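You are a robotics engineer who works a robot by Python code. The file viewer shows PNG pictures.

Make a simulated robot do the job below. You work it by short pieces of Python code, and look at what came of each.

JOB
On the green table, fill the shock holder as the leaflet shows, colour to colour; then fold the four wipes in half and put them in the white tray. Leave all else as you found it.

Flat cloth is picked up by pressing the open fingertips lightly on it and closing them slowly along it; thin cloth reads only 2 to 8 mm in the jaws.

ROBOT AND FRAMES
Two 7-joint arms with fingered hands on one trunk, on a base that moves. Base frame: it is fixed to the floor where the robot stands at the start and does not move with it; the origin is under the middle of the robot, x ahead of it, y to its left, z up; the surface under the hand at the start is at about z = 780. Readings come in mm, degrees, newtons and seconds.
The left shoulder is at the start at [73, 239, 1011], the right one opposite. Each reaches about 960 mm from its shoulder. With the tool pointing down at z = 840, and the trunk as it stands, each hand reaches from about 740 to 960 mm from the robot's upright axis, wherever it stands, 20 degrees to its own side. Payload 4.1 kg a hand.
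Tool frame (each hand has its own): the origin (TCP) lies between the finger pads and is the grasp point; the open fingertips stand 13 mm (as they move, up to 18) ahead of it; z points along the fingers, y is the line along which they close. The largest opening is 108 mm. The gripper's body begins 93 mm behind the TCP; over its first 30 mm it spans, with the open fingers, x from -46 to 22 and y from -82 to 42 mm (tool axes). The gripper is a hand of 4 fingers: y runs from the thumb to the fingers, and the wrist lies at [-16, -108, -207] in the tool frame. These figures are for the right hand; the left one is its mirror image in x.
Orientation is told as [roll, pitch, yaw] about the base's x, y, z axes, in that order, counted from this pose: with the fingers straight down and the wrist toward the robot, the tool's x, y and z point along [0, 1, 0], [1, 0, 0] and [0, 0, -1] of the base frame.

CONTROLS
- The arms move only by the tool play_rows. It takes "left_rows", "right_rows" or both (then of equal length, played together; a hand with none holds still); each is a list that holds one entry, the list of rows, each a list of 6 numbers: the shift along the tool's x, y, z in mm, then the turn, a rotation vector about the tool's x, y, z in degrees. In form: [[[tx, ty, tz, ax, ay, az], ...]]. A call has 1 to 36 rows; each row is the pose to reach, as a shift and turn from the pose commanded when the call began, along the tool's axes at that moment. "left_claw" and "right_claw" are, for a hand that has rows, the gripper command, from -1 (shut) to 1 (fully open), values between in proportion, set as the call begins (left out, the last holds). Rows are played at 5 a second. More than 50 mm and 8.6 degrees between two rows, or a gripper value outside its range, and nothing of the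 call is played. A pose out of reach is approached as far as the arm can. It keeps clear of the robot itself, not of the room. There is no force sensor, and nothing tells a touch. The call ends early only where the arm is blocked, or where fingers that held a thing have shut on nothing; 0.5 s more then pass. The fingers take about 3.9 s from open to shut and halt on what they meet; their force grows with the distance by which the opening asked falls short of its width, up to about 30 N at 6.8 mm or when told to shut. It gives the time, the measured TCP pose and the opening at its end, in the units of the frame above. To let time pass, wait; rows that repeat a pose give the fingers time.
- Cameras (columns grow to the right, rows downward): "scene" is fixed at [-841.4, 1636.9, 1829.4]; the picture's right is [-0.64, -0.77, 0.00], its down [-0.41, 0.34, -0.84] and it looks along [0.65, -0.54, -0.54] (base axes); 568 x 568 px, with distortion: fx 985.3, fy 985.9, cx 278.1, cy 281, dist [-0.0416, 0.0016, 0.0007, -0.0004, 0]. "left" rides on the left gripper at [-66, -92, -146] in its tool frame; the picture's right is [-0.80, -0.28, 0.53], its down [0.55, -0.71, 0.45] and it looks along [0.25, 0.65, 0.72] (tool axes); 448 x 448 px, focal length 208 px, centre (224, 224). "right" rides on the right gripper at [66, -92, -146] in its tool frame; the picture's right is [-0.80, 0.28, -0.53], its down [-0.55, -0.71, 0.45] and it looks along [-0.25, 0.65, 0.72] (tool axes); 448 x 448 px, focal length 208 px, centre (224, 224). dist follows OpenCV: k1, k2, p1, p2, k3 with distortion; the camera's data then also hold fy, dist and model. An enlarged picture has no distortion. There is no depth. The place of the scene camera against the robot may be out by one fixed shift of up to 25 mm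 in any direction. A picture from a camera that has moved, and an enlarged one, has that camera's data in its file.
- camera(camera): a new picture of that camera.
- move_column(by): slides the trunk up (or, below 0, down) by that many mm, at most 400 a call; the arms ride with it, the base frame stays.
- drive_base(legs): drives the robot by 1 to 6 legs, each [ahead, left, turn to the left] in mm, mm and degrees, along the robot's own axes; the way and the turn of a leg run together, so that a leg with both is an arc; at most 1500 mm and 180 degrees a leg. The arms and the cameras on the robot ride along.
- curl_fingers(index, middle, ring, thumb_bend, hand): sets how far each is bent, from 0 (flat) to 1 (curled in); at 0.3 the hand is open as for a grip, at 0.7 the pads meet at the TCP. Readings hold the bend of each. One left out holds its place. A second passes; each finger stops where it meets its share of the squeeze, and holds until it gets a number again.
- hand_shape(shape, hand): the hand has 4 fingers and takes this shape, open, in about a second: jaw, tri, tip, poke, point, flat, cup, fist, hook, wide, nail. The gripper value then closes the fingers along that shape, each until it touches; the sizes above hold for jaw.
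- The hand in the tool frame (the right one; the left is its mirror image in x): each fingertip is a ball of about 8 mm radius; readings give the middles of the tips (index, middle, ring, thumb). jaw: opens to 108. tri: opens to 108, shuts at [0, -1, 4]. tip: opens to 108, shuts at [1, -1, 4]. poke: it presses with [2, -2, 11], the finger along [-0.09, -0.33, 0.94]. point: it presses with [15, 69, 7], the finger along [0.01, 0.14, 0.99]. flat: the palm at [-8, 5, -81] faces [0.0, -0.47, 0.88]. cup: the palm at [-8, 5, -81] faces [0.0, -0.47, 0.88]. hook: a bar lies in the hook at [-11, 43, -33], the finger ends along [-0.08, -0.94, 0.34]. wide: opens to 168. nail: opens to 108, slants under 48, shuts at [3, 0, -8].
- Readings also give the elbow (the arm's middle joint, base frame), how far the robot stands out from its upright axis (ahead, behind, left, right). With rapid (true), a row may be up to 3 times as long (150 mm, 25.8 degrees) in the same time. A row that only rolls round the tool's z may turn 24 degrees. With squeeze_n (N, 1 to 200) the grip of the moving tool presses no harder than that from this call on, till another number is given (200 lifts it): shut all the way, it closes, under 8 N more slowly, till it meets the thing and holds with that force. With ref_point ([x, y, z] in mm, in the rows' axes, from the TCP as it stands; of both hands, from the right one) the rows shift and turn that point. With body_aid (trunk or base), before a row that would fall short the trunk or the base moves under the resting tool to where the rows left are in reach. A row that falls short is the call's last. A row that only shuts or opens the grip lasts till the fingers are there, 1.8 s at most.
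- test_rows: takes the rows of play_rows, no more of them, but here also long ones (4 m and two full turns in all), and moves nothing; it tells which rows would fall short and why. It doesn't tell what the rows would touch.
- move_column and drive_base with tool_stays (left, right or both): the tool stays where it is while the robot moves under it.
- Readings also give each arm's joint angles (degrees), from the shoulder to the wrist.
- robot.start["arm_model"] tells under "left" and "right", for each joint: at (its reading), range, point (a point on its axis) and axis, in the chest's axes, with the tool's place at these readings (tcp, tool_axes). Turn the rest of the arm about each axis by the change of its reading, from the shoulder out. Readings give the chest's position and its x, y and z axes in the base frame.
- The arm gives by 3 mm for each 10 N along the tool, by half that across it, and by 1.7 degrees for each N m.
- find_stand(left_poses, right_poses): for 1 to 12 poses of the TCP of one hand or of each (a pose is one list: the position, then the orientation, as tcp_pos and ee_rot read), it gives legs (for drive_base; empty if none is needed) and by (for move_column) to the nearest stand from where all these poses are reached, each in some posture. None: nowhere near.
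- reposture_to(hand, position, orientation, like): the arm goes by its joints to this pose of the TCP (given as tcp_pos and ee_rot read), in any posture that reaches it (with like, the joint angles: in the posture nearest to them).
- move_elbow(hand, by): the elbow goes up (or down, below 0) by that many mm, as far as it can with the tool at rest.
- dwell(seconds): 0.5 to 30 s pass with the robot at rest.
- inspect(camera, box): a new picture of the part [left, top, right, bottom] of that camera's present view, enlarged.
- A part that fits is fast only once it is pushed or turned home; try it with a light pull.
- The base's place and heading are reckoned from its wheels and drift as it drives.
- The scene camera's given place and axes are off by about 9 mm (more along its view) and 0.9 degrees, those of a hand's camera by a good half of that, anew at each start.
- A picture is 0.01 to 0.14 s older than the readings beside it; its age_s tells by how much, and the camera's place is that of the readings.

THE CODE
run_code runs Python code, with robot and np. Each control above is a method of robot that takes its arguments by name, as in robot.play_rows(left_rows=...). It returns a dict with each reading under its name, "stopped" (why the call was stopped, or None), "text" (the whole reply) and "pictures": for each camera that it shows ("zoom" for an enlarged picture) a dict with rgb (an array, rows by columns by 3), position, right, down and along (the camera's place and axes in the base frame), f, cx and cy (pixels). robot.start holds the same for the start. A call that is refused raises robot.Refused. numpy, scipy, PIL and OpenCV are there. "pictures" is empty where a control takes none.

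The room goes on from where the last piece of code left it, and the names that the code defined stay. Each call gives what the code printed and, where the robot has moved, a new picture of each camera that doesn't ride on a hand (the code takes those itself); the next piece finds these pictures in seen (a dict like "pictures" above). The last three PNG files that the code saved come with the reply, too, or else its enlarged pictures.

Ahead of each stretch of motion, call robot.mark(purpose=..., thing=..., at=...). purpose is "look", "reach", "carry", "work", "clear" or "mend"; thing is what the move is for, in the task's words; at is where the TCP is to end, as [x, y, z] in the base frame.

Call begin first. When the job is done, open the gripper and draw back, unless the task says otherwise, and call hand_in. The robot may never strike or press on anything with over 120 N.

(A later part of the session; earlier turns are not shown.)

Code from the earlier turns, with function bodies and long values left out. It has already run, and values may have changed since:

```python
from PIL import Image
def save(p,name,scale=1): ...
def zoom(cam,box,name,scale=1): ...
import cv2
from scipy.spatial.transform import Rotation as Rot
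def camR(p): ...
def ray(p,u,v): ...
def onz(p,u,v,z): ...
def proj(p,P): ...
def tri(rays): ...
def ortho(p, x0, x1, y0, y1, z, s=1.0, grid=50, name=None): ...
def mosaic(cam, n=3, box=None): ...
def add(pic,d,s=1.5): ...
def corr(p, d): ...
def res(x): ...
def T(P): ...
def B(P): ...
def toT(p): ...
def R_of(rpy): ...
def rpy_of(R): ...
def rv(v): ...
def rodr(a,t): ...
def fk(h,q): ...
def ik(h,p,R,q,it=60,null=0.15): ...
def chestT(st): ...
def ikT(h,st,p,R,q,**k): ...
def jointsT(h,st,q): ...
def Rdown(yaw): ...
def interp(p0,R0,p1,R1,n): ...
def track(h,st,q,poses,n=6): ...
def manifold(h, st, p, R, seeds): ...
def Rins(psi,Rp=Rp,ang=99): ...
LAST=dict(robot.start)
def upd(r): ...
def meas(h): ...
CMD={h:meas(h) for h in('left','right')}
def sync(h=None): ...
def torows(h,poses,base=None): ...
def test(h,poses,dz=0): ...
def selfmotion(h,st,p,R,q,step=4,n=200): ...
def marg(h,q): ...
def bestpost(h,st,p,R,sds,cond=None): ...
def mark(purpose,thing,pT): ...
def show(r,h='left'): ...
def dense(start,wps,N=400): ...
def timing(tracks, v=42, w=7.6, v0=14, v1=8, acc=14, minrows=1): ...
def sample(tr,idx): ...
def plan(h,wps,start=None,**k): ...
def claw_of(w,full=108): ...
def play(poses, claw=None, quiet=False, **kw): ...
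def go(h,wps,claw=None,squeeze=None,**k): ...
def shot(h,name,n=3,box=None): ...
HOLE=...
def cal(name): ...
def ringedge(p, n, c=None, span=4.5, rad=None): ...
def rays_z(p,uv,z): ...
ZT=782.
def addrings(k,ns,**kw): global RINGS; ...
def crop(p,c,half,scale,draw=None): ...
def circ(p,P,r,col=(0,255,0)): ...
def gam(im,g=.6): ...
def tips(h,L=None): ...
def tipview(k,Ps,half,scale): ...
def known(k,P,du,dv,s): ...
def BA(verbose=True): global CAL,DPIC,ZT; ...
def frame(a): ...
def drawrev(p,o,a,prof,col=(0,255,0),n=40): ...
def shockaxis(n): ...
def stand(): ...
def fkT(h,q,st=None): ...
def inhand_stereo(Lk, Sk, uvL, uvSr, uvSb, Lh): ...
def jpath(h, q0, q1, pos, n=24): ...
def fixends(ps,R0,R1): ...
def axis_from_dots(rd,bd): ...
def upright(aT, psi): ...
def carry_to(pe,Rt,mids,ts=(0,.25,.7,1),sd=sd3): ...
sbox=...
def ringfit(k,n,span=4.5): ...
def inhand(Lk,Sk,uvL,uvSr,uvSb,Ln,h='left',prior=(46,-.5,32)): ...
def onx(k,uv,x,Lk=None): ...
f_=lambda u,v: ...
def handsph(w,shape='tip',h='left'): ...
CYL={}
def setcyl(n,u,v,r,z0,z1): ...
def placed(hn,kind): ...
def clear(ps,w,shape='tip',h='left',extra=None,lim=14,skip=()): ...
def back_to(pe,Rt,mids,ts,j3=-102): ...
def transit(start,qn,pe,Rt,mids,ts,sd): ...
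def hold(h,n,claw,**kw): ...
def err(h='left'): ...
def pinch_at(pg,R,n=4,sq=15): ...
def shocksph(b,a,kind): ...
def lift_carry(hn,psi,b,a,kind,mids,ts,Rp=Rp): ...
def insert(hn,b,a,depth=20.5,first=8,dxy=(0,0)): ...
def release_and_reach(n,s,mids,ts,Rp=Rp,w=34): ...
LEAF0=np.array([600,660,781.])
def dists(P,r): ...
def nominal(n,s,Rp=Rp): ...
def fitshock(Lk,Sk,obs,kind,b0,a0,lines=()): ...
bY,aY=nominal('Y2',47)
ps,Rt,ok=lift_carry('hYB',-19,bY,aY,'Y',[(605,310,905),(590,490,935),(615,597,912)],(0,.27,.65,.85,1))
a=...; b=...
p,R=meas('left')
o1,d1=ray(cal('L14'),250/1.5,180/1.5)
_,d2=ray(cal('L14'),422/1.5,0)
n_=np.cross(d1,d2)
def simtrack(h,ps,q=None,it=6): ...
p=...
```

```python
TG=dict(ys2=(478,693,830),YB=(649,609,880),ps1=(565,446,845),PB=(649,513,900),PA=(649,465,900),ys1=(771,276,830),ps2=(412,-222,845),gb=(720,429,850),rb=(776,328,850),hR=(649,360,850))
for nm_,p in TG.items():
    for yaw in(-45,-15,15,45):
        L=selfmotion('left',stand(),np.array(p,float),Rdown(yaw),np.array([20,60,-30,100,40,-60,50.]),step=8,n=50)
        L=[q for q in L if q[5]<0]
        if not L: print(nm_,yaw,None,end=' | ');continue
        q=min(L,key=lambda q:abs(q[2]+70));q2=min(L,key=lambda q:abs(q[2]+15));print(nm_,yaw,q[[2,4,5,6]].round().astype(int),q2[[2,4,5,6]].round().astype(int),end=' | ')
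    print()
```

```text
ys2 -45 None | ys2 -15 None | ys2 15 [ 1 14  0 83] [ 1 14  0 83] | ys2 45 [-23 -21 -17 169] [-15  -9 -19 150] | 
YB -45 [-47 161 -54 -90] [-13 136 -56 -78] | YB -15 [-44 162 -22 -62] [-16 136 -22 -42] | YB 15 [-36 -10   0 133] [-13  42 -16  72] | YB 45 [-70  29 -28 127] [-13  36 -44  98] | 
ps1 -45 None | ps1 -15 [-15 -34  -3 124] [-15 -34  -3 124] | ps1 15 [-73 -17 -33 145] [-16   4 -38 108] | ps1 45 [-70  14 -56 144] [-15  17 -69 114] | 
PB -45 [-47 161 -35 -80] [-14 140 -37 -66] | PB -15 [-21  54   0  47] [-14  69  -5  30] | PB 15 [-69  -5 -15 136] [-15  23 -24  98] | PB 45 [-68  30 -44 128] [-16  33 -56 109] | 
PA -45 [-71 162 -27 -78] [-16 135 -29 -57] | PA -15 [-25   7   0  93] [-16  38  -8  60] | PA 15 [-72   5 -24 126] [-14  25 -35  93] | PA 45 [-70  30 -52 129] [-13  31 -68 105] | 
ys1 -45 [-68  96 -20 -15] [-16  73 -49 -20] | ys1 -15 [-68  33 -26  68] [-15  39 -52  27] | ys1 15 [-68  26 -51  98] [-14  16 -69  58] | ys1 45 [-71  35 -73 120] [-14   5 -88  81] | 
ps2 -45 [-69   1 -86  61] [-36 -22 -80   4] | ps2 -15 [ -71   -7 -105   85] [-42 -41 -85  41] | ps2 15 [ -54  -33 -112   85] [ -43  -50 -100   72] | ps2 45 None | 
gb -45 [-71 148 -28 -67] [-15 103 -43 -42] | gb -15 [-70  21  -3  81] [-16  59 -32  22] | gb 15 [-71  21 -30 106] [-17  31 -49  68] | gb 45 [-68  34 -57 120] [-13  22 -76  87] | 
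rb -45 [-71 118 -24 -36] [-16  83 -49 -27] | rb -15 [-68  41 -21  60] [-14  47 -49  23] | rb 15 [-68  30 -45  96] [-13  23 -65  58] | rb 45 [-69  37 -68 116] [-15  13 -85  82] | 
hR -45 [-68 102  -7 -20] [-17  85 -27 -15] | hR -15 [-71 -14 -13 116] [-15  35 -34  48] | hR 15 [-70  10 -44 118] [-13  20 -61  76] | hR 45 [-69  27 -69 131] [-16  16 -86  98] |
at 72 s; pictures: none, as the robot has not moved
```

```python
def colmask(im,kind):
    h=cv2.cvtColor(im,cv2.COLOR_RGB2HSV).astype(int)
    if kind=='P': return (h[...,0]>128)&(h[...,0]<152)&(h[...,1]>110)&(h[...,2]>45)
    return (h[...,0]>14)&(h[...,0]<30)&(h[...,1]>120)&(h[...,2]>60)
SPR={'ys1':[771,276,55],'ys2':[477.5,694,55],'ps1':[564.5,448,71],'ps2':[412,-223,71]}
def sview(k,n,sc=None,size=380,r=12.0):
    u,v,hh=SPR[n];p=cal(k);c=np.array([u,v,ZT+hh/2]);d=np.linalg.norm(c-p['position']);half=50*p['f']/d
    q=crop(p,proj(p,c)[0],half,size/2/half);drawrev(q,np.array([u,v,ZT]),np.array([0,0,1.]),[(1,r),(hh-1,r)],n=24);return cv2.resize(q['rgb'],(size,size))
shot('scene','Sa',1,sbox(np.array([478,693,805.]),25));shot('scene','Sb',1,sbox(np.array([412,-223,815.]),25))
Image.fromarray(np.vstack([np.hstack([sview('Sa','ys2'),sview('S10','ps1'),sview('S10','ys1'),sview('Sb','ps2')]),np.hstack([sview('L1','ys2'),sview('L1','ps1'),sview('L1','ys1'),sview('R0','ps2')])])).save('a.png')
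```

```text
at 72 s; pictures: a.png
```

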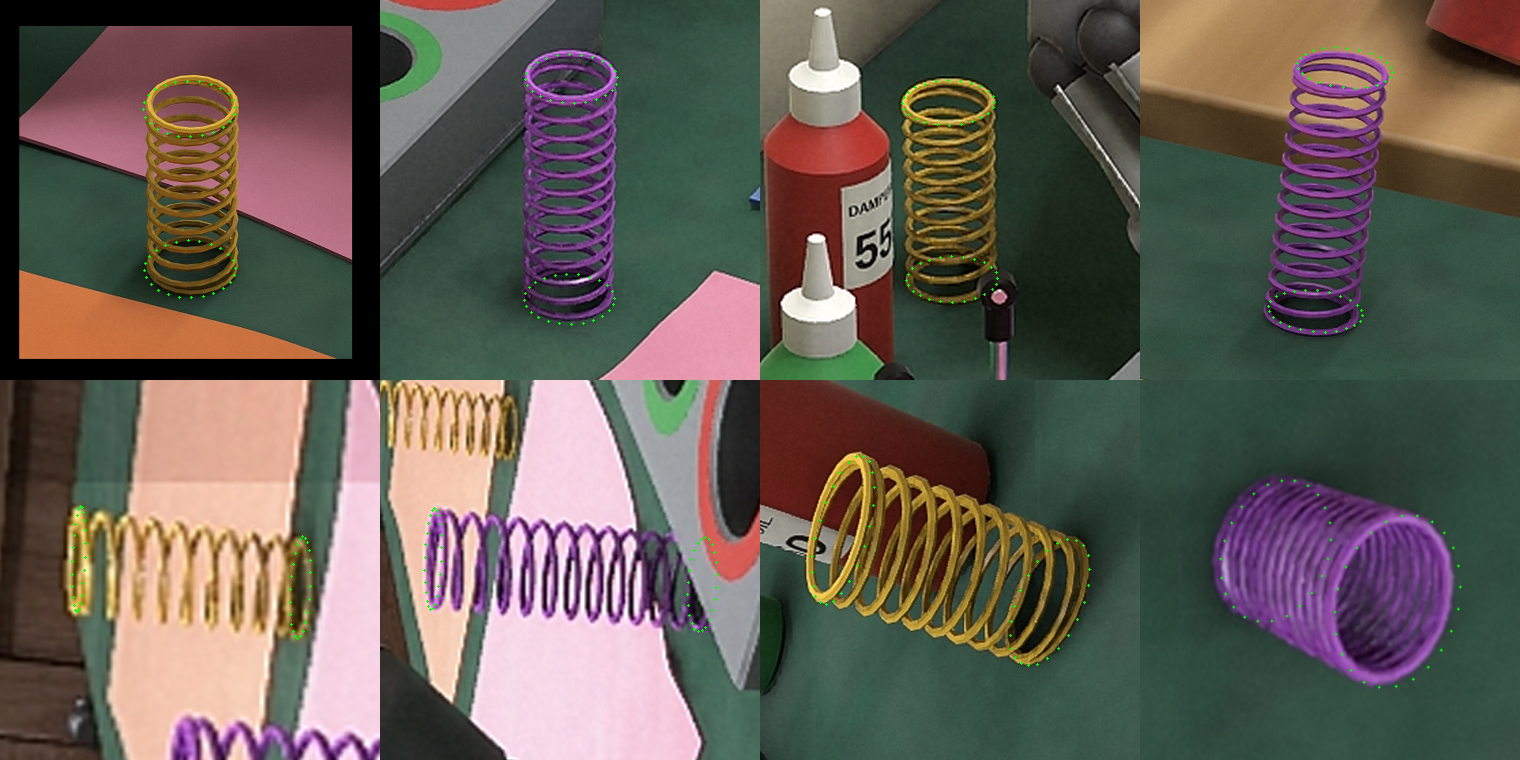

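```python
SPR={'ys1':[771.3,275.7,56],'ys2':[478,692.7,56],'ps1':[565,447,71],'ps2':[412.3,-221.7,71]}
for n,(u,v,hh) in SPR.items(): setcyl(n,u,v,12,780,ZT+hh)
LEAF0[1]=662
p0,R0=CMD['left'];Rs=Rdown(-20)
wps=[(p0+R0@[0,0,-26]+[0,0,8],R0),(p0+R0@[0,0,-62]+[0,0,22],rv([0,8,0])@R0),(np.array([478,692.7,878.]),Rs)]
ps=plan('left',wps,v0=8,v1=10);print(len(ps),clear([CMD['left']]+ps,27,lim=20));t=test('left',ps);print(t[:100]);print(simtrack('left',ps)[::2].round(0))
if 'short' not in t:
    mark('clear','second yellow shock',ps[2][0]);r=hold('left',2,claw_of(26))
    mark('reach','yellow spring',(478,692.7,832));r=play({'left':ps})
    r=upd(robot.hand_shape(shape='tri',hand='left'));print(LAST['left_fingertips'])
    save(shot('scene','S16',1,sbox(np.array([649,535,860.]),55)),'a.png',1.2)
    save(shot('left','L16',2,[130,130,400,400]),'b.png',.9)
```

```text
19 {'hYAf': (15.9, 0, [1, -21, 3]), 'hYAb': (10.4, 0, [1, -21, 3]), 'hYAr': (15.1, 0, [1, -21, 3]), 'hYBf': (11.8, 0, [1, -21, 3]), 'hYBb': (0.7, 0, [1, -21, 3]), 'hYBr': (5.4, 0, [1, -21, 3]), 'holder': (11.9, 0, [30, 20, -39]), 'leaflet': (5.0, 0, [-4, 29, -28])}
every row is in reach
left fingertips at the last pose, as now bent (base frame): [[173.0, 824.0, 87
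[[  7.  93. -76.  91. 148.  50.  53.   0.]
 [  6. 104. -78. 101. 152.  44.  51.   0.]
 [  5. 109. -80. 101. 153.  31.  43.   0.]
 [  4. 111. -81. 100. 146.  23.  38.   0.]
 [  2. 112. -83.  99. 131.  21.  38.   0.]
 [ -0. 111. -85.  98. 113.  24.  41.   0.]
 [ -3. 110. -87.  95.  97.  30.  42.   0.]
 [ -5. 109. -88.  90.  84.  36.  40.   0.]
 [ -6. 106. -89.  85.  73.  43.  36.   0.]
 [ -7. 105. -90.  81.  68.  47.  33.   0.]]
t 73.9 stopped None | left [646.9 610.6 843. ] err [-1.3 -0.5  1. ] [ 0.1 -0.  -0. ] w 24.0 q [7.9, 91.9, -75.8, 90.4, 148.7, 50.3, 51.7] elb [ 337.9  531.5 1267. ] chest [3.8, 3.1, 1281.7]
t 78.1 stopped None | left [476.2 692.  879.2] err [-1.8 -0.7  1.2] [-0.1  0.1  0.2] w 24.0 q [-9.0, 105.8, -87.2, 82.6, 68.2, 47.3, 32.8] elb [ 301.5  540.7 1357. ] chest [3.3, 3.4, 1281.7]
[[-7.4, 61.3, 3.7], [9.7, 55.5, 3.9], [27.4, -7.1, -59.8], [7.3, -60.0, 2.0]]
at 79 s; pictures: scene, a.png, b.png
```

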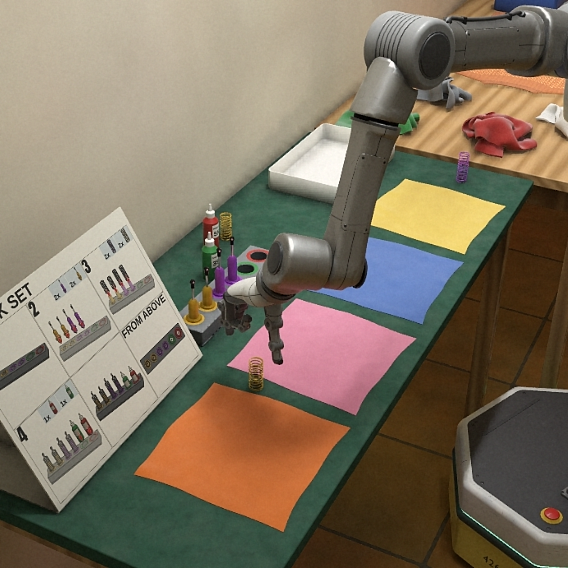

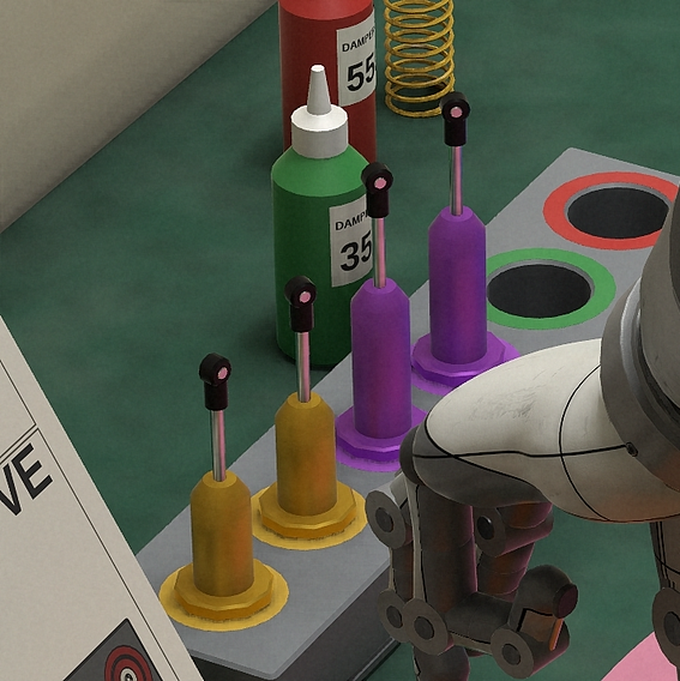

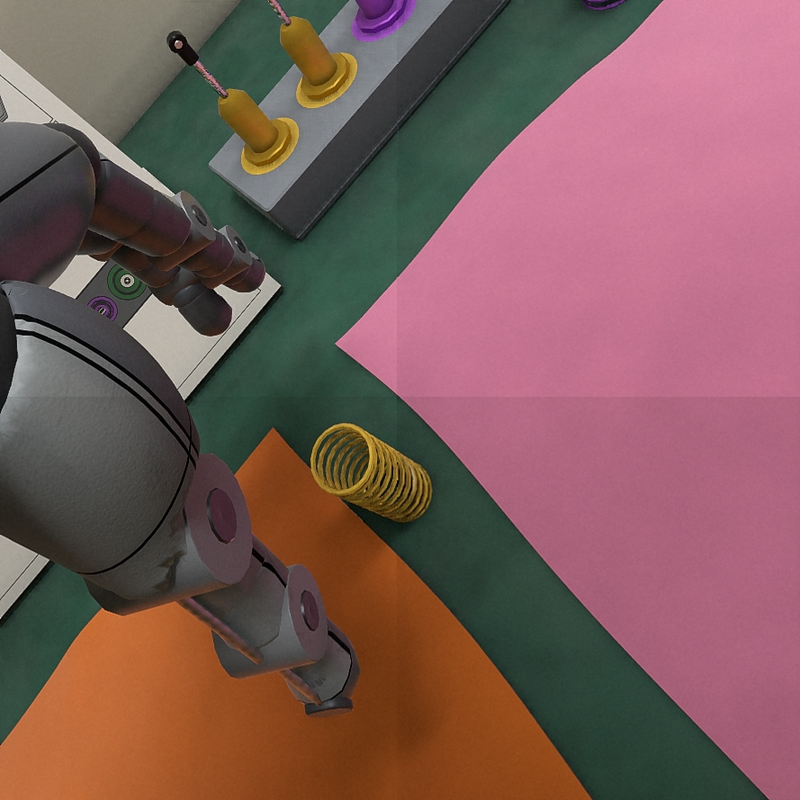

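```python
print(onz(cal('L16'),343/.9,460/.9,ZT+55),onz(cal('L16'),406/.9,492/.9,ZT+1))
SG=np.array([1.,1.,4.])
def springgrasp(n,R,below=11):
    u,v,hh=SPR[n];return np.array([u,v,ZT+hh-below])-R@SG
pg=springgrasp('ys2',Rs)
ps=plan('left',[(pg-err(),Rs)],v=8,v0=4,v1=3,acc=2,minrows=11)
r=play({'left':ps},claw=claw_of(38));print(LAST['left_fingertips'])
p,R=meas('left');print('spring in tool',R.T@(np.r_[SPR['ys2'][:2],p[2]]-p))
shot('left','L17',1,[170,190,330,350]);shot('scene','S17',1,sbox(np.array([478,693,820.]),35))
Image.fromarray(np.hstack([sview('L17','ys2',size=500),sview('S17','ys2',size=500)])).save('a.png')
```

```text
[476.7 691.7 835.3] [476.4 691.3 781.3]
t 81.5 stopped None | left [476.6 692.2 829.6] err [-1.4 -0.4  1.2] [-0.2  0.1  0.3] w 37.7 q [-5.4, 99.0, -90.3, 77.1, 69.3, 46.3, 31.5] elb [ 302.1  547.  1312. ] chest [3.3, 3.5, 1282.2]
[[-8.4, 26.8, 4.4], [10.4, 26.9, 3.5], [27.1, -8.6, -59.9], [2.6, -26.7, 3.0]]
spring in tool [ 1.   1.1 -0. ]
at 82 s; pictures: scene, a.png
```

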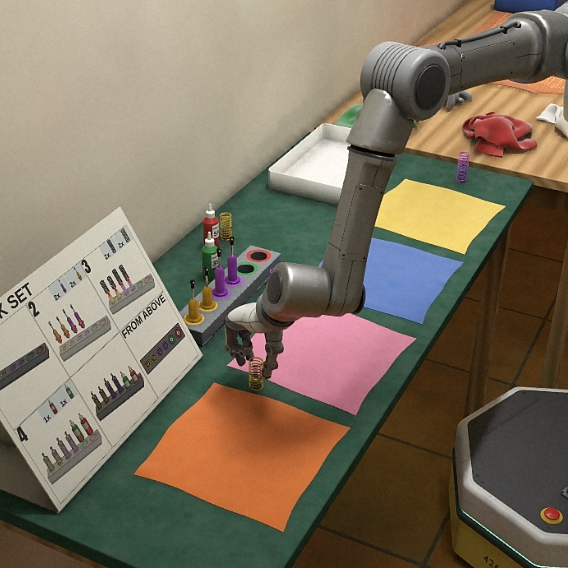

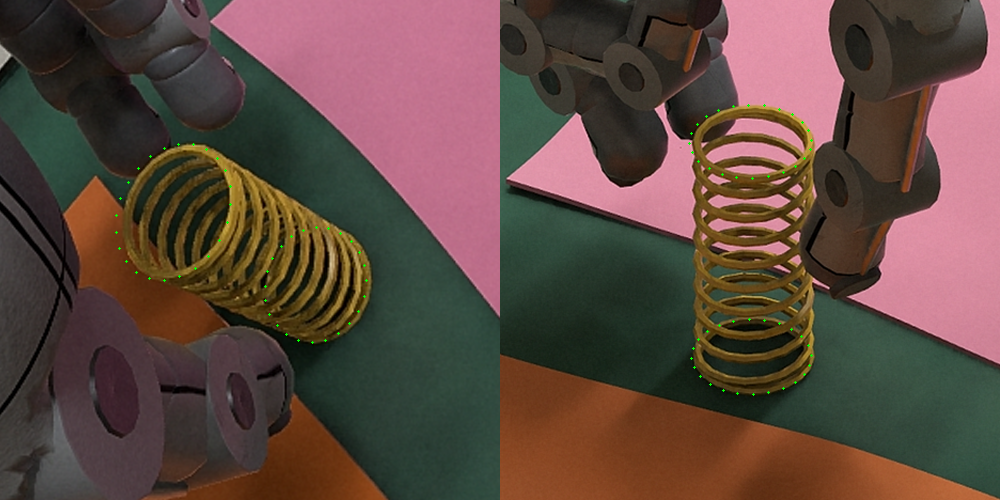

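```python
r=play({'left':[(CMD['left'][0]+[-.6,-.8,0],Rs)]*4},claw=-1,squeeze_n=6);print(LAST['left_fingertips'])
shot('left','L18',1,[170,190,330,350]);shot('scene','S18',1,sbox(np.array([478,693,820.]),35))
Image.fromarray(np.hstack([sview('L18','ys2',size=500),sview('S18','ys2',size=500)])).save('a.png')
```

```text
t 82.8 stopped None | left [475.8 691.9 829.7] err [-1.6  0.1  1.3] [-0.1  0.   0.3] w 19.0 q [-5.5, 99.0, -90.2, 77.2, 69.4, 46.3, 31.3] elb [ 302.1  547.  1312. ] chest [3.2, 3.3, 1282.2]
[[-9.1, 14.5, 4.1], [9.7, 14.1, 5.6], [27.1, -8.6, -59.9], [0.7, -20.3, 2.5]]
at 83 s; pictures: scene, a.png
```

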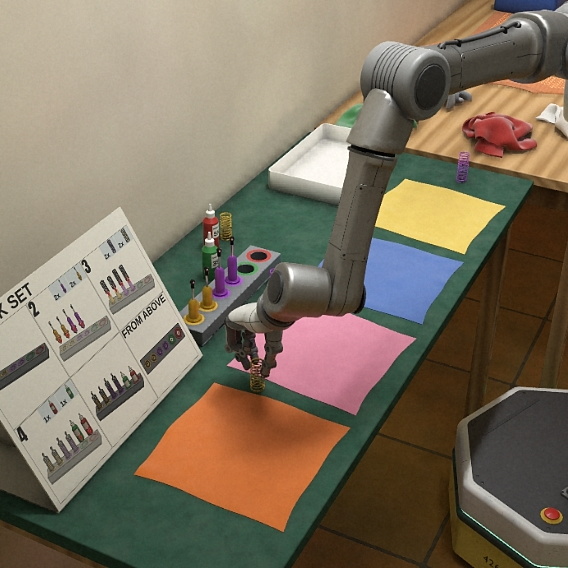

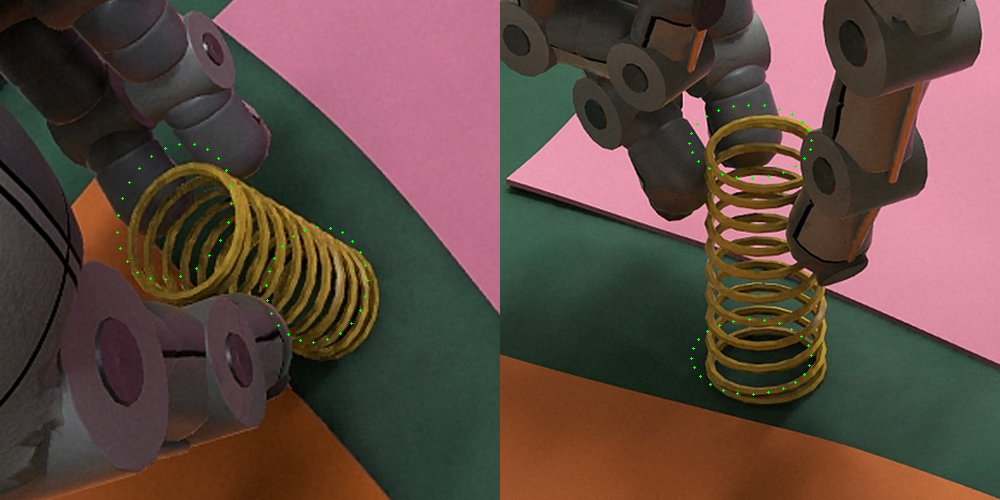

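```python
del CYL['ys2']
SIN=np.array([.4,-2.,0])
def sprsph(hh,below=11): return np.array([[.4,-2,4-below+12+s,12] for s in np.linspace(0,hh-24,4)])
for yaw in(-35,-25,-15,-5):
    R=Rdown(yaw);p=HOLE['hYB']+[0,0,57]-R@SIN
    print(yaw,clear([(p,R)],20,'tri',lim=20,skip=('hYBb','hYBr')),{k:v[0] for k,v in clear([(p,R)],34,'tri',lim=20,skip=('hYBb','hYBr')).items()},simtrack('left',interp(*CMD['left'],p,R,10))[-1].round(0))
```

```text
-35 {'hYAb': (16.7, 0, [-9, 18, 4]), 'hYAr': (15.0, 0, [-10, 27, -28]), 'leaflet': (19.2, 0, [29, -2, -50])} {'hYAb': 15.8, 'hYAr': 15.6, 'leaflet': 19.2} [ 18.  94. -92.  60.  32.  44.  60.   0.]
-25 {'hYAb': (19.4, 0, [-9, 18, 4]), 'leaflet': (17.1, 0, [35, 22, -92])} {'hYAb': 19.9, 'leaflet': 17.1} [ 17.  97. -89.  69.  39.  33.  60.   0.]
-15 {'leaflet': (14.1, 0, [35, 22, -92])} {'leaflet': 14.1} [ 15.  99. -86.  77.  50.  23.  56.   0.]
-5 {'leaflet': (12.5, 0, [30, 20, -39])} {'leaflet': 12.5} [ 13. 101. -79.  84.  72.  11.  41.   0.]
at 83 s; pictures: none, as the robot has not moved
```

```python
Rs2=Rdown(-28);p0=CMD['left'][0];pe=HOLE['hYB']+[0,0,81.8+49.3+10]-Rs2@SIN+[1.3,.3,-1]
ps=plan('left',[(p0+[2,0,25],Rs),(np.array([560,652,935.]),Rdown(-24)),(np.array([625,620,960.]),Rs2),(pe,Rs2)],v0=7,v1=6)
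print(len(ps),clear(ps[1:],20,'tri',extra=sprsph(56),lim=20));t=test('left',ps+[(pe-[0,0,86],Rs2)]);print(t[:100])
if 'short' not in t:
    mark('carry','yellow spring',pe-[0,0,85]);r=play({'left':ps});print(LAST['left_fingertips'])
    save(shot('scene','S19',1,sbox(HOLE['hYB']+[0,0,90],38)),'a.png',1.4)
    save(shot('left','L19',1,[190,200,320,330]),'b.png',1.6)
```

```text
9 {'hYBr': (8.6, 7, [0, -2, 37])}
every row is in reach
left fingertips at the last pose, as now bent (base frame): [[369.0, 806.0, 86
t 85.6 stopped None | left [650.3 607.5 955.6] err [-1.3 -0.9  0.9] [0.1 0.2 0.1] w 18.6 q [6.7, 107.0, -75.3, 73.3, 28.3, 37.0, 68.6] elb [ 320.9  530.1 1367. ] chest [3.9, 3.5, 1282.2]
[[-9.8, 14.5, 4.3], [10.6, 15.4, 3.6], [26.6, -4.9, -70.3], [0.6, -19.2, 3.0]]
at 86 s; pictures: scene, a.png, b.png
```

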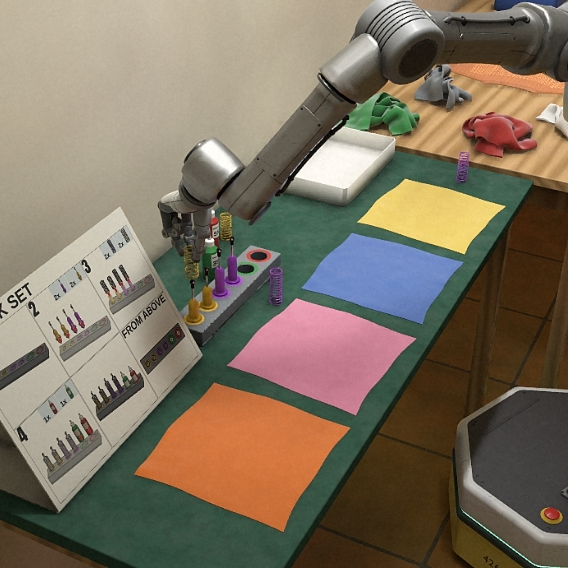

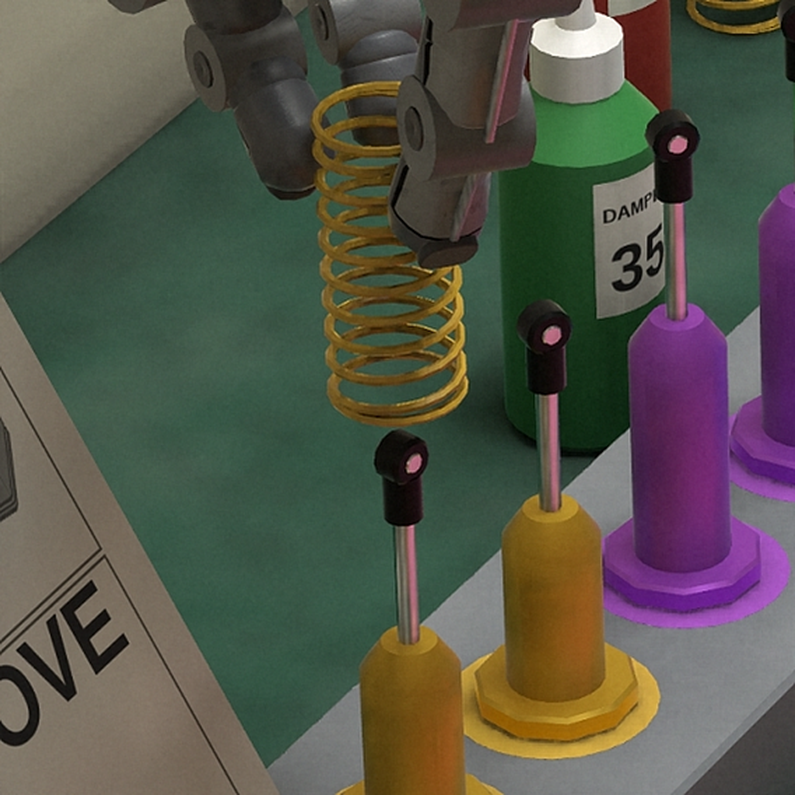

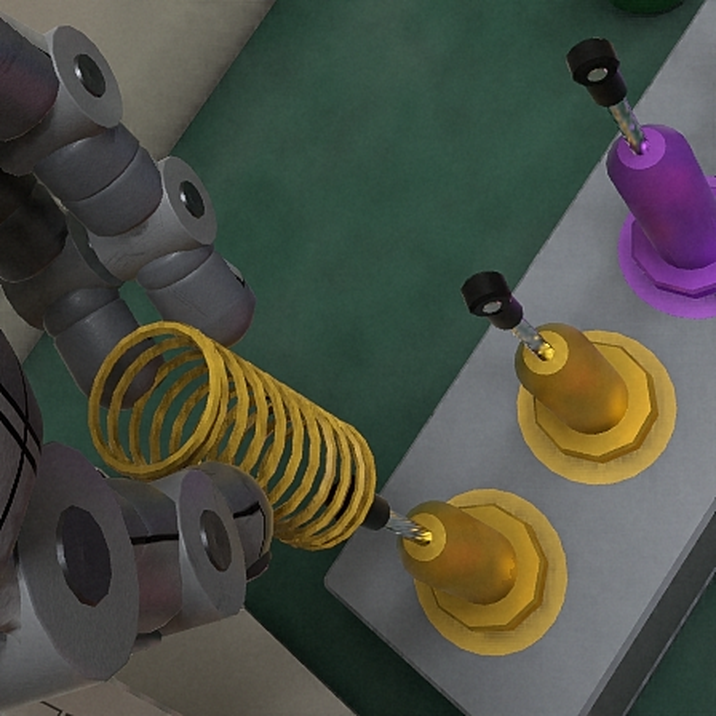

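```python
def tri2(Lk,Sk,uL,uS,sL,sS):
    X_,e=tri([ray(cal(Lk),uL[0]/sL,uL[1]/sL),ray(cal(Sk),uS[0]/sS,uS[1]/sS)]);return X_,round(e[0],1)
def springcheck(Lk,Sk,top,bot,size=480):
    a=(top-bot)/np.linalg.norm(top-bot);L=np.linalg.norm(top-bot);out=[]
    for k in(Lk,Sk):
        p=cal(k);c=(top+bot)/2;half=48*p['f']/np.linalg.norm(c-p['position']);q=crop(p,proj(p,c)[0],half,size/2/half);drawrev(q,bot,a,[(0,12),(L,12)],n=28);out.append(cv2.resize(q['rgb'],(size,size)))
    Image.fromarray(np.hstack(out)).save('a.png')
bot,e1=tri2('L19','S19',(320,485),(399,388),1.6,1.4);top,e2=tri2('L19','S19',(157,399),(383,118),1.6,1.4);sh,e3=tri2('L19','S19',(424,534),(408,638),1.6,1.4)
print(bot,e1,top,e2,sh,e3,sh-HOLE['hYB'],np.linalg.norm(top-bot));p,R=meas('left');print(R.T@(top-p),R.T@(bot-p))
springcheck('L19','S19',top,bot)
```

```text
[648.7 608.6 907.1] 0.1 [649.9 608.1 960.5] 0.1 [649.6 608.3 855.2] 0.2 [ 0.9 -1.1 40.5] 53.41793514081783
[ 0.4 -0.6 -4.9] [ 0.2 -1.7 48.5]
at 86 s; pictures: a.png
```

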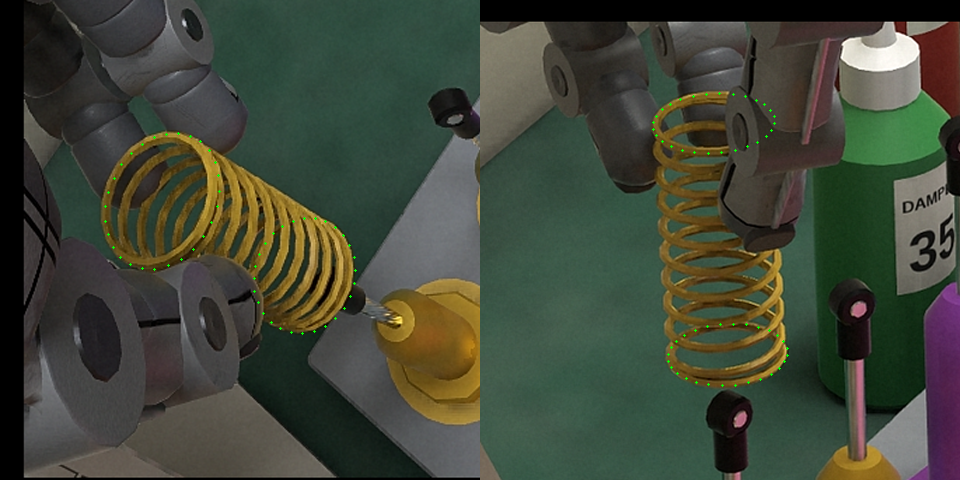

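```python
def thread(hn,bot,top,sh,level=True):
    p,R=meas('left');pc,Rc=CMD['left'];a=(top-bot)/np.linalg.norm(top-bot);sa=(sh-(HOLE[hn]+[0,0,-10]));sa/=np.linalg.norm(sa)
    dR=Rot.from_rotvec(np.cross(a,sa)).as_matrix() if level else np.eye(3);off=dR@(bot-p);Rn=dR@Rc
    on=lambda z:sh+sa*(z-sh[2])/sa[2]
    wps=[(on(z)-off-(p-pc),Rn) for z in(bot[2]-22,sh[2]+4,HOLE[hn][2]+7.8)]
    ps=plan('left',wps[:2],v=16,v0=6,v1=8,acc=5)+plan('left',wps[2:],start=wps[1],v=10,v0=8,v1=4,acc=3)
    r=play({'left':ps});print(LAST['left_fingertips'])
thread('hYB',bot,top,sh)
save(shot('scene','S20',1,sbox(HOLE['hYB']+[0,0,45],38)),'a.png',1.1)
save(shot('left','L20',1,[190,200,320,330]),'b.png',1.2)
```

```text
t 87.9 stopped None | left [650.  607.7 870.9] err [-1.6 -0.4  0.8] [0.1 0.  0.1] w 18.6 q [5.3, 96.8, -74.2, 67.4, 30.4, 33.5, 62.6] elb [ 330.  536. 1299.] chest [3.9, 3.6, 1282.2]
[[-9.8, 14.5, 4.3], [10.6, 15.4, 3.6], [26.6, -4.9, -70.3], [0.6, -19.2, 3.0]]
at 88 s; pictures: scene, a.png, b.png
```

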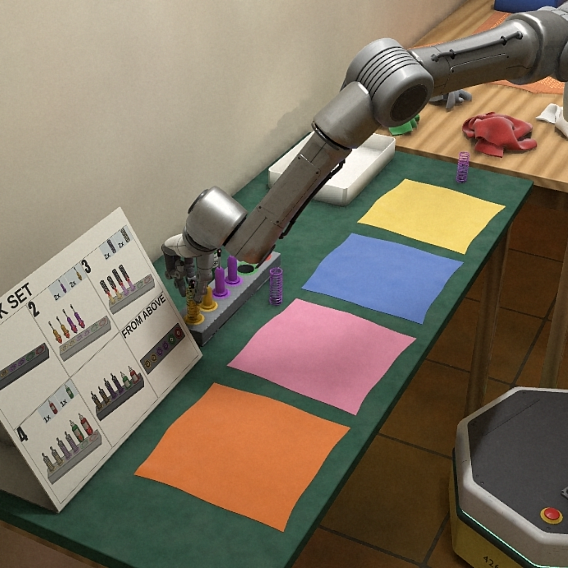

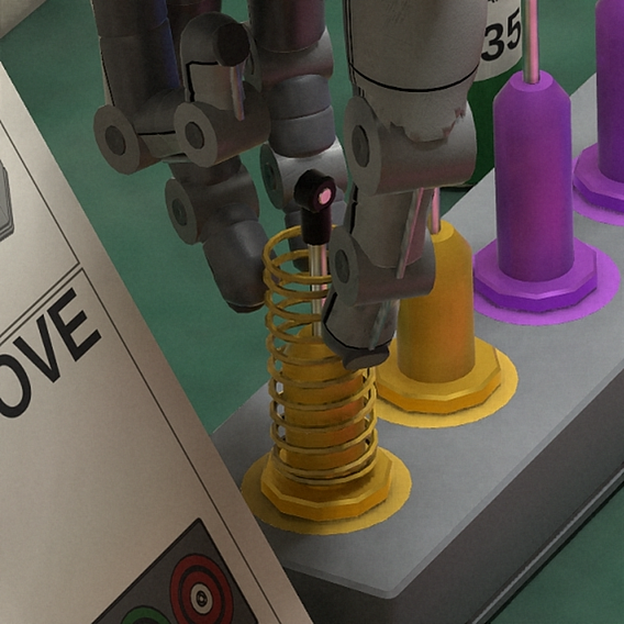

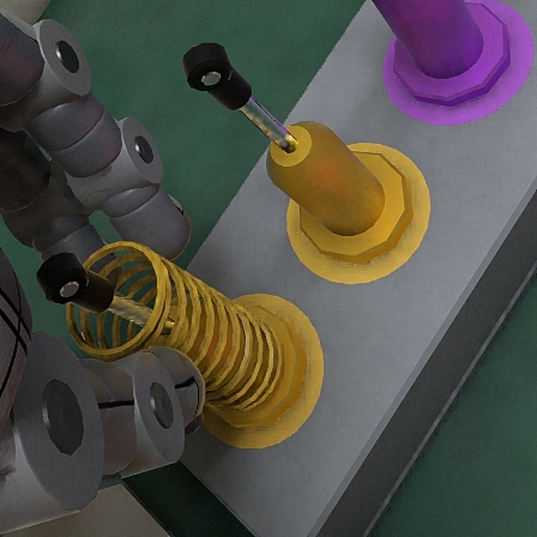

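```python
def sprung(hn,hh): u,v,z=HOLE[hn];setcyl(hn+'s',u,v,12.5,z,z+5+hh)
sprung('hYB',55)
SG=np.array([.7,-1.,4.])
p0,R0=CMD['left']
for yaw in(-75,-65,-55,-45,-35):
    R=Rdown(yaw);pg=springgrasp('ys1',R,9)
    ps=plan('left',[(p0+[0,0,45],R0),(p0+[8,-30,75],R0),(pg+[-25,50,110],R),(pg+[0,0,45],R)]);S_=simtrack('left',ps+[(pg,R)])
    print(yaw,clear(ps[3:]+[(pg,R)],38,'tri',lim=22,skip=('ys1',)),S_[-1].round(0),'min j6',S_[:,5].min().round(),'j5',S_[:,4].min().round(),S_[:,4].max().round())
```

```text
-75 {'rbt': (1.5, 11, [-3, -42, -62]), 'rb': (-0.4, 11, [0, -34, -21]), 'wall': (20.6, 10, [35, 22, -92])} [ 40.  70. -77.  49. -25.  51.  79.   0.] min j6 28.0 j5 -27.0 29.0
-65 {'rbt': (8.2, 10, [-3, -42, -62]), 'rb': (4.5, 10, [0, -34, -21]), 'wall': (18.9, 10, [35, 22, -92])} [ 38.  73. -77.  56. -24.  40.  87.   0.] min j6 28.0 j5 -26.0 29.0
-55 {'hPBr': (21.8, 1, [1, -26, 3]), 'wall': (18.4, 9, [35, 22, -92]), 'rbt': (15.1, 10, [-3, -42, -62]), 'rb': (10.0, 10, [0, -34, -21])} [ 38.  75. -78.  62. -24.  30.  96.   0.] min j6 26.0 j5 -27.0 29.0
-45 {'hPBr': (21.6, 1, [1, -26, 3]), 'rbt': (16.2, 10, [28, -4, -59]), 'wall': (19.2, 10, [35, 22, -92]), 'rb': (15.5, 10, [0, -30, -9])} [ 38.  77. -81.  68. -25.  21. 107.   0.] min j6 21.0 j5 -29.0 29.0
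-35 {'hPBr': (21.4, 1, [1, -26, 3]), 'wall': (21.2, 10, [35, 22, -92]), 'rb': (17.7, 10, [29, -2, -50]), 'rbt': (12.4, 10, [28, -4, -59])} [ 41.  79. -86.  72. -30.  12. 121.   0.] min j6 12.0 j5 -33.0 29.0
at 88 s; pictures: none, as the robot has not moved
```

```python
Rs=Rdown(-47);pg=springgrasp('ys1',Rs,10)
ps=plan('left',[(p0+[0,0,42],R0),(p0+[8,-30,78],R0),(np.array([700,420,952.]),Rdown(-42)),(pg+[-4,8,88],Rs),(pg+[1.3,.3,32],Rs)],v0=8,v1=8)
print(len(ps),clear(ps[1:],38,'tri',lim=20));t=test('left',ps+[(pg,Rs)]);print(t[:100])
if 'short' not in t:
    mark('clear','yellow spring',ps[2][0]);r=hold('left',2,claw_of(37))
    mark('reach','second yellow spring',pg);r=play({'left':ps})
    shot('left','L21',1,[170,190,330,350]);shot('scene','S21',1,sbox(np.array([771,276,820.]),35))
    Image.fromarray(np.hstack([sview('L21','ys1',size=450),sview('S21','ys1',size=450)])).save('a.png')
```

```text
14 {'hYBr': (11.5, 0, [1, -26, 3]), 'wall': (17.6, 12, [35, 22, -92]), 'rb': (14.4, 12, [1, -26, 3]), 'ys1': (16.1, 12, [1, -26, 3])}
every row is in reach
left fingertips at the last pose, as now bent (base frame): [[608.0, 542.0, 82
t 89.5 stopped None | left [650.1 607.7 871.4] err [-1.5 -0.5  1.3] [ 0.2 -0.   0.1] w 37.8 q [5.3, 96.9, -74.2, 67.4, 30.5, 33.4, 62.5] elb [ 330.  536. 1300.] chest [3.9, 3.4, 1282.2]
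t 92.8 stopped None | left [771.7 274.  862.9] err [-1.1 -0.8  0.6] [ 0.1 -0.1 -0. ] w 37.8 q [40.2, 81.0, -80.1, 70.9, -29.2, 23.2, 109.7] elb [ 434.   461.6 1245.9] chest [5.1, 2.7, 1283.3]
at 93 s; pictures: scene, a.png
```

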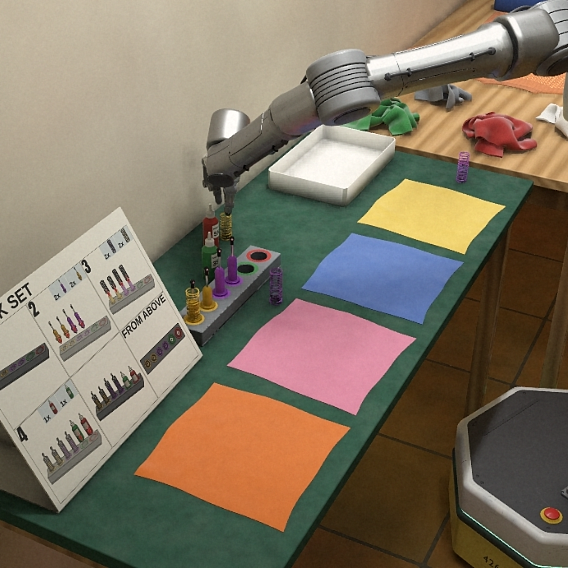

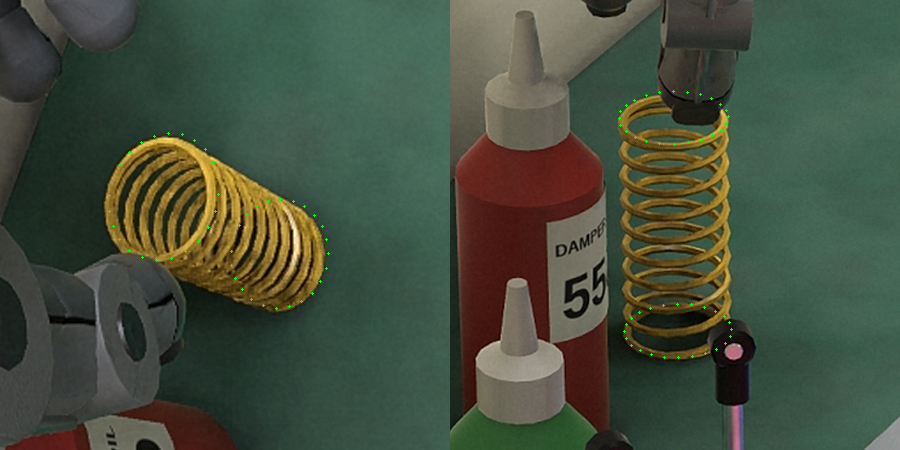

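```python
def grip_spring(n,R,below=10):
    pg=springgrasp(n,R,below);r=go('left',[(pg-err(),R)],v=12,v0=8,v1=4,acc=4)
    r=hold('left',4,-1,squeeze_n=6);print(LAST['left_fingertips']);CYL.pop(n);return meas('left')[0][2]-ZT
SPR['ys1']=[771.2,276.5,56]
drop=grip_spring('ys1',Rs)
SIN=np.array([.3,-1.5,0])
for yaw in(-45,-35,-25):
    R=Rdown(yaw);p=HOLE['hYA']+[0,0,7+drop]-R@SIN
    print(yaw,{k:v[0] for k,v in clear([(p,R)],37,'tri',lim=20,skip=('hYAb','hYAr')).items()},simtrack('left',interp(*CMD['left'],p,R,10))[-1].round(0))
```

```text
t 94.0 stopped None | left [770.7 275.2 831.1] err [-1.8 -1.   1.3] [ 0.1 -0.1 -0. ] w 37.8 q [37.0, 77.5, -78.2, 67.6, -27.3, 22.6, 105.9] elb [ 434.8  455.8 1220. ] chest [5.1, 2.8, 1283.3]
t 96.1 stopped None | left [770.7 275.3 831.1] err [-1.8 -0.9  1.3] [ 0.1 -0.1  0.1] w 18.6 q [37.0, 77.6, -78.2, 67.6, -27.3, 22.6, 105.9] elb [ 434.8  455.8 1220. ] chest [5.1, 2.8, 1283.3]
[[-10.3, 12.8, 4.2], [8.8, 14.3, 4.4], [27.2, -6.5, -66.8], [0.8, -20.2, 3.3]]
-45 {'hPBb': 7.5, 'hPBr': 8.8, 'hYBb': 19.7, 'hYBr': 19.2, 'hYBs': 11.7} [ -4.  91. -53.  59.   2.  45.  70.   0.]
-35 {'hPBb': 12.1, 'hPBr': 15.2, 'hYBs': 15.9} [-11.  92. -47.  66.   6.  34.  75.   0.]
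-25 {'hPBb': 17.0} [-18.  93. -39.  72.   8.  24.  80.   0.]
at 96 s; pictures: scene
```

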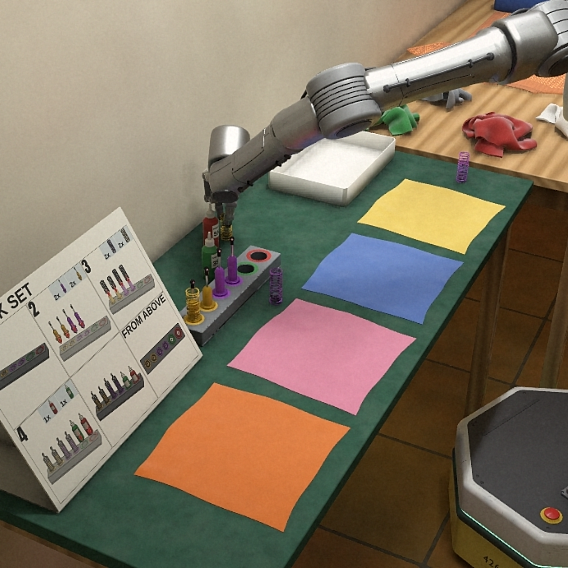

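```python
Rs2=Rdown(-28);p0=CMD['left'][0];pe=HOLE['hYA']+[0,0,81.8+drop+10]-Rs2@SIN+[1.3,.5,-1]
ps=plan('left',[(p0+[-1,-1,40],Rs),(p0+[-22,10,112],Rs),(np.array([700,440,978.]),Rdown(-36)),(np.array([660,548,970.]),Rs2),(pe,Rs2)],v0=7,v1=6)
cl=clear(ps[1:],20,'tri',extra=sprsph(56,10),lim=20);print(len(ps),cl);t=test('left',ps+[(pe-[0,0,86],Rs2)]);print(t[:100])
if 'short' not in t and min(v[0] for v in cl.values())>7:
    mark('carry','second yellow spring',pe-[0,0,85]);r=play({'left':ps});print(LAST['left_fingertips'])
    save(shot('scene','S22',1,sbox(HOLE['hYA']+[0,0,90],38)),'a.png',1.2)
    save(shot('left','L22',1,[190,200,320,330]),'b.png',1.4)
```

```text
13 {'wall': (18.8, 0, [35, 22, -92]), 'rb': (18.5, 0, [1, -18, 3]), 'hYAr': (9.1, 11, [0, -2, 38])}
every row is in reach
left fingertips at the last pose, as now bent (base frame): [[386.0, 761.0, 86
t 99.1 stopped None | left [649.7 561.1 957. ] err [-1.4  0.1  0.8] [-0.  -0.2  0.1] w 19.1 q [15.3, 110.3, -81.5, 84.9, 32.1, 28.5, 64.2] elb [ 317.6  525.  1390. ] chest [3.9, 3.4, 1283.3]
[[-8.7, 13.3, 3.8], [9.8, 12.9, 4.1], [26.5, -4.2, -70.9], [0.4, -18.7, 3.5]]
at 99 s; pictures: scene, a.png, b.png
```

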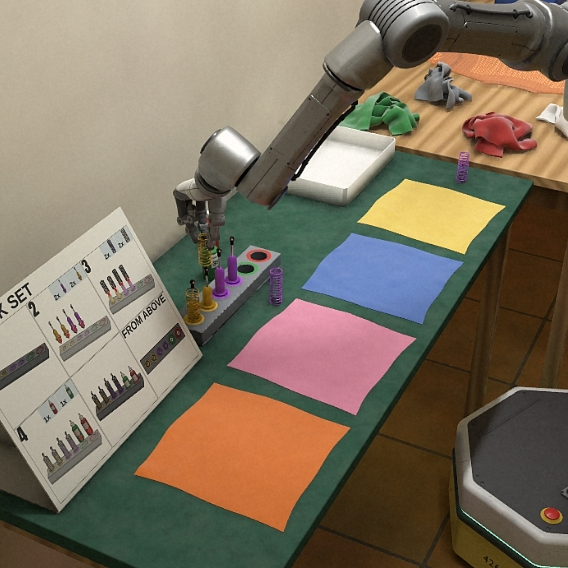

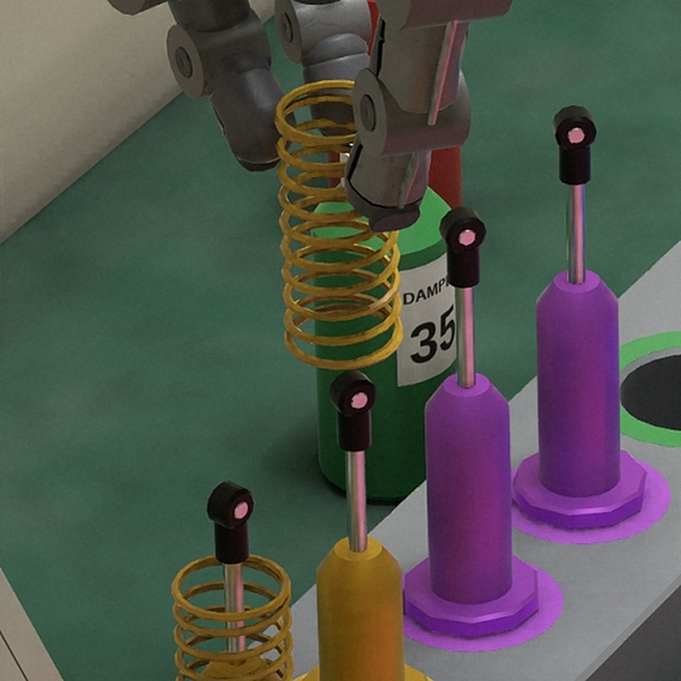

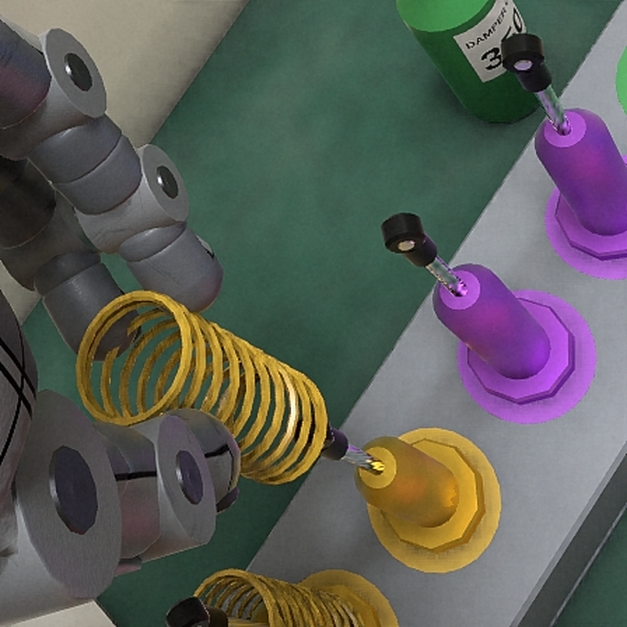

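```python
bot,e1=tri2('L22','S22',(280,429),(344,336),1.4,1.2);top,e2=tri2('L22','S22',(135,359),(335,111),1.4,1.2);sh,e3=tri2('L22','S22',(377,464),(358,548),1.4,1.2)
print(bot,e1,top,e2,sh,e3,sh-HOLE['hYA'],np.linalg.norm(top-bot));p,R=meas('left');print(R.T@(top-p),R.T@(bot-p))
shPB=tri2('L22','S22',(456,288),(467,384),1.4,1.2);shPA=tri2('L22','S22',(563,128),(576,279),1.4,1.2);print(shPB,shPA)
if np.linalg.norm((bot-sh)[:2])<3 and max(e1,e2,e3)<.8:
    thread('hYA',bot,top,sh)
    save(shot('scene','S23',1,sbox(HOLE['hYA']+[0,0,45],38)),'a.png',1.0)
```

```text
[648.3 562.9 908.3] 0.5 [648.7 563.3 961.7] 0.1 [649.2 560.2 855.3] 0.3 [ 0.6 -1.3 40.6] 53.39471191887229
[ 1.5 -1.8 -4.7] [ 0.9 -2.2 48.7]
(array([649.9, 513.3, 869.9]), 0.7) (array([649.9, 465.2, 870. ]), 0.3)
t 101.6 stopped None | left [650.4 556.5 871.3] err [-1.4 -1.   1. ] [-0.1 -0.1  0. ] w 19.1 q [12.2, 100.8, -79.2, 81.6, 38.7, 22.6, 54.1] elb [ 334.3  530.9 1328. ] chest [4.0, 3.4, 1283.3]
[[-8.7, 13.3, 3.8], [9.8, 12.9, 4.1], [26.5, -4.2, -70.9], [0.4, -18.7, 3.5]]
at 102 s; pictures: scene, a.png
```

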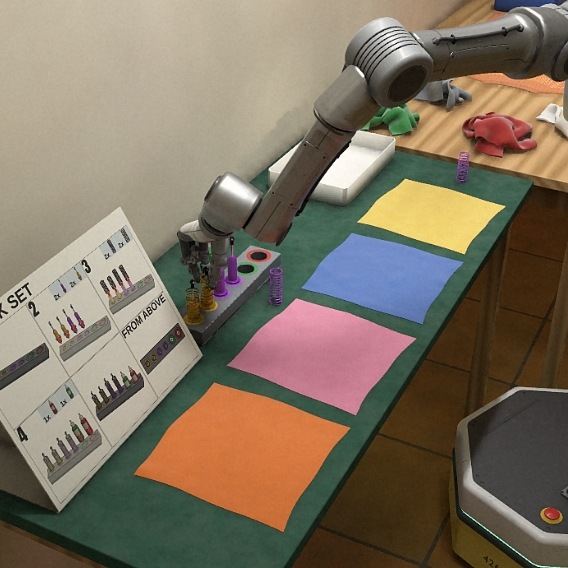

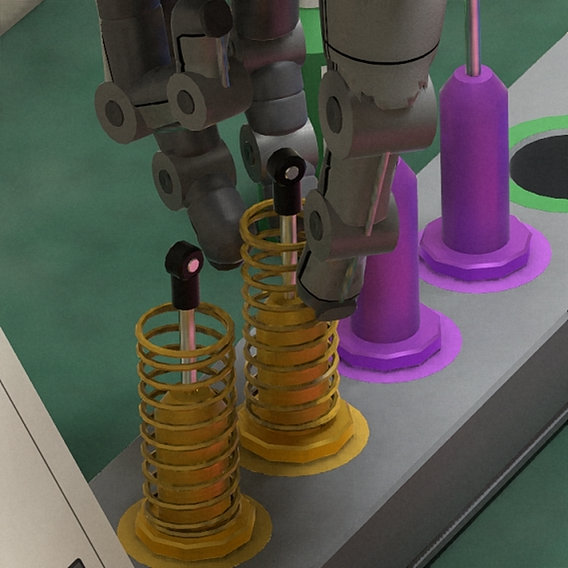

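```python
sprung('hYA',55)
p0,R0=CMD['left'];Rs=Rdown(-55);pg=springgrasp('ps1',Rs,11)
ps=plan('left',[(p0+[0,0,40],R0),(p0+[-28,-12,62],Rdown(-33)),(pg+[6,22,75],Rdown(-52)),(pg+[1.3,.3,32],Rs)],v0=8,v1=8)
cl=clear(ps[1:],38,'tri',lim=20);print(len(ps),cl,clear([(pg,Rs)],38,'tri',lim=20));t=test('left',ps+[(pg,Rs)]);print(t[:100]);print(simtrack('left',ps)[-1].round())
if 'short' not in t and min(v[0] for v in cl.values())>7:
    mark('clear','second yellow spring',ps[2][0]);r=hold('left',2,claw_of(37))
    mark('reach','purple spring',pg);r=play({'left':ps})
    shot('left','L24',1,[170,190,330,350]);shot('scene','S24',1,sbox(np.array([565,447,820.]),35))
    Image.fromarray(np.hstack([sview('L24','ps1',size=450),sview('S24','ps1',size=450)])).save('a.png')
```

```text
8 {'hPBr': (9.8, 1, [-9, 26, 4]), 'hYAr': (10.6, 0, [1, -26, 3]), 'ps1': (15.3, 6, [1, -26, 3])} {'ps1': (3.2, 0, [1, -26, 3])}
every row is in reach
left fingertips at the last pose, as now bent (base frame): [[347.0, 618.0, 84
[ 11. 106. -80. 100.  33.  26.  35.   0.]
t 103.1 stopped None | left [650.4 556.4 871.5] err [-1.4 -1.1  1.2] [-0.  -0.1  0. ] w 37.4 q [12.2, 100.8, -79.2, 81.6, 38.7, 22.6, 54.1] elb [ 334.3  530.9 1328. ] chest [4.0, 3.3, 1283.3]
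t 105.2 stopped None | left [565.  445.1 876.9] err [-1.3 -0.9  0.6] [-0.1  0.  -0. ] w 37.4 q [9.9, 107.2, -79.2, 101.7, 34.1, 26.0, 34.2] elb [ 321.9  529.7 1369. ] chest [3.8, 3.1, 1283.4]
at 105 s; pictures: scene, a.png
```

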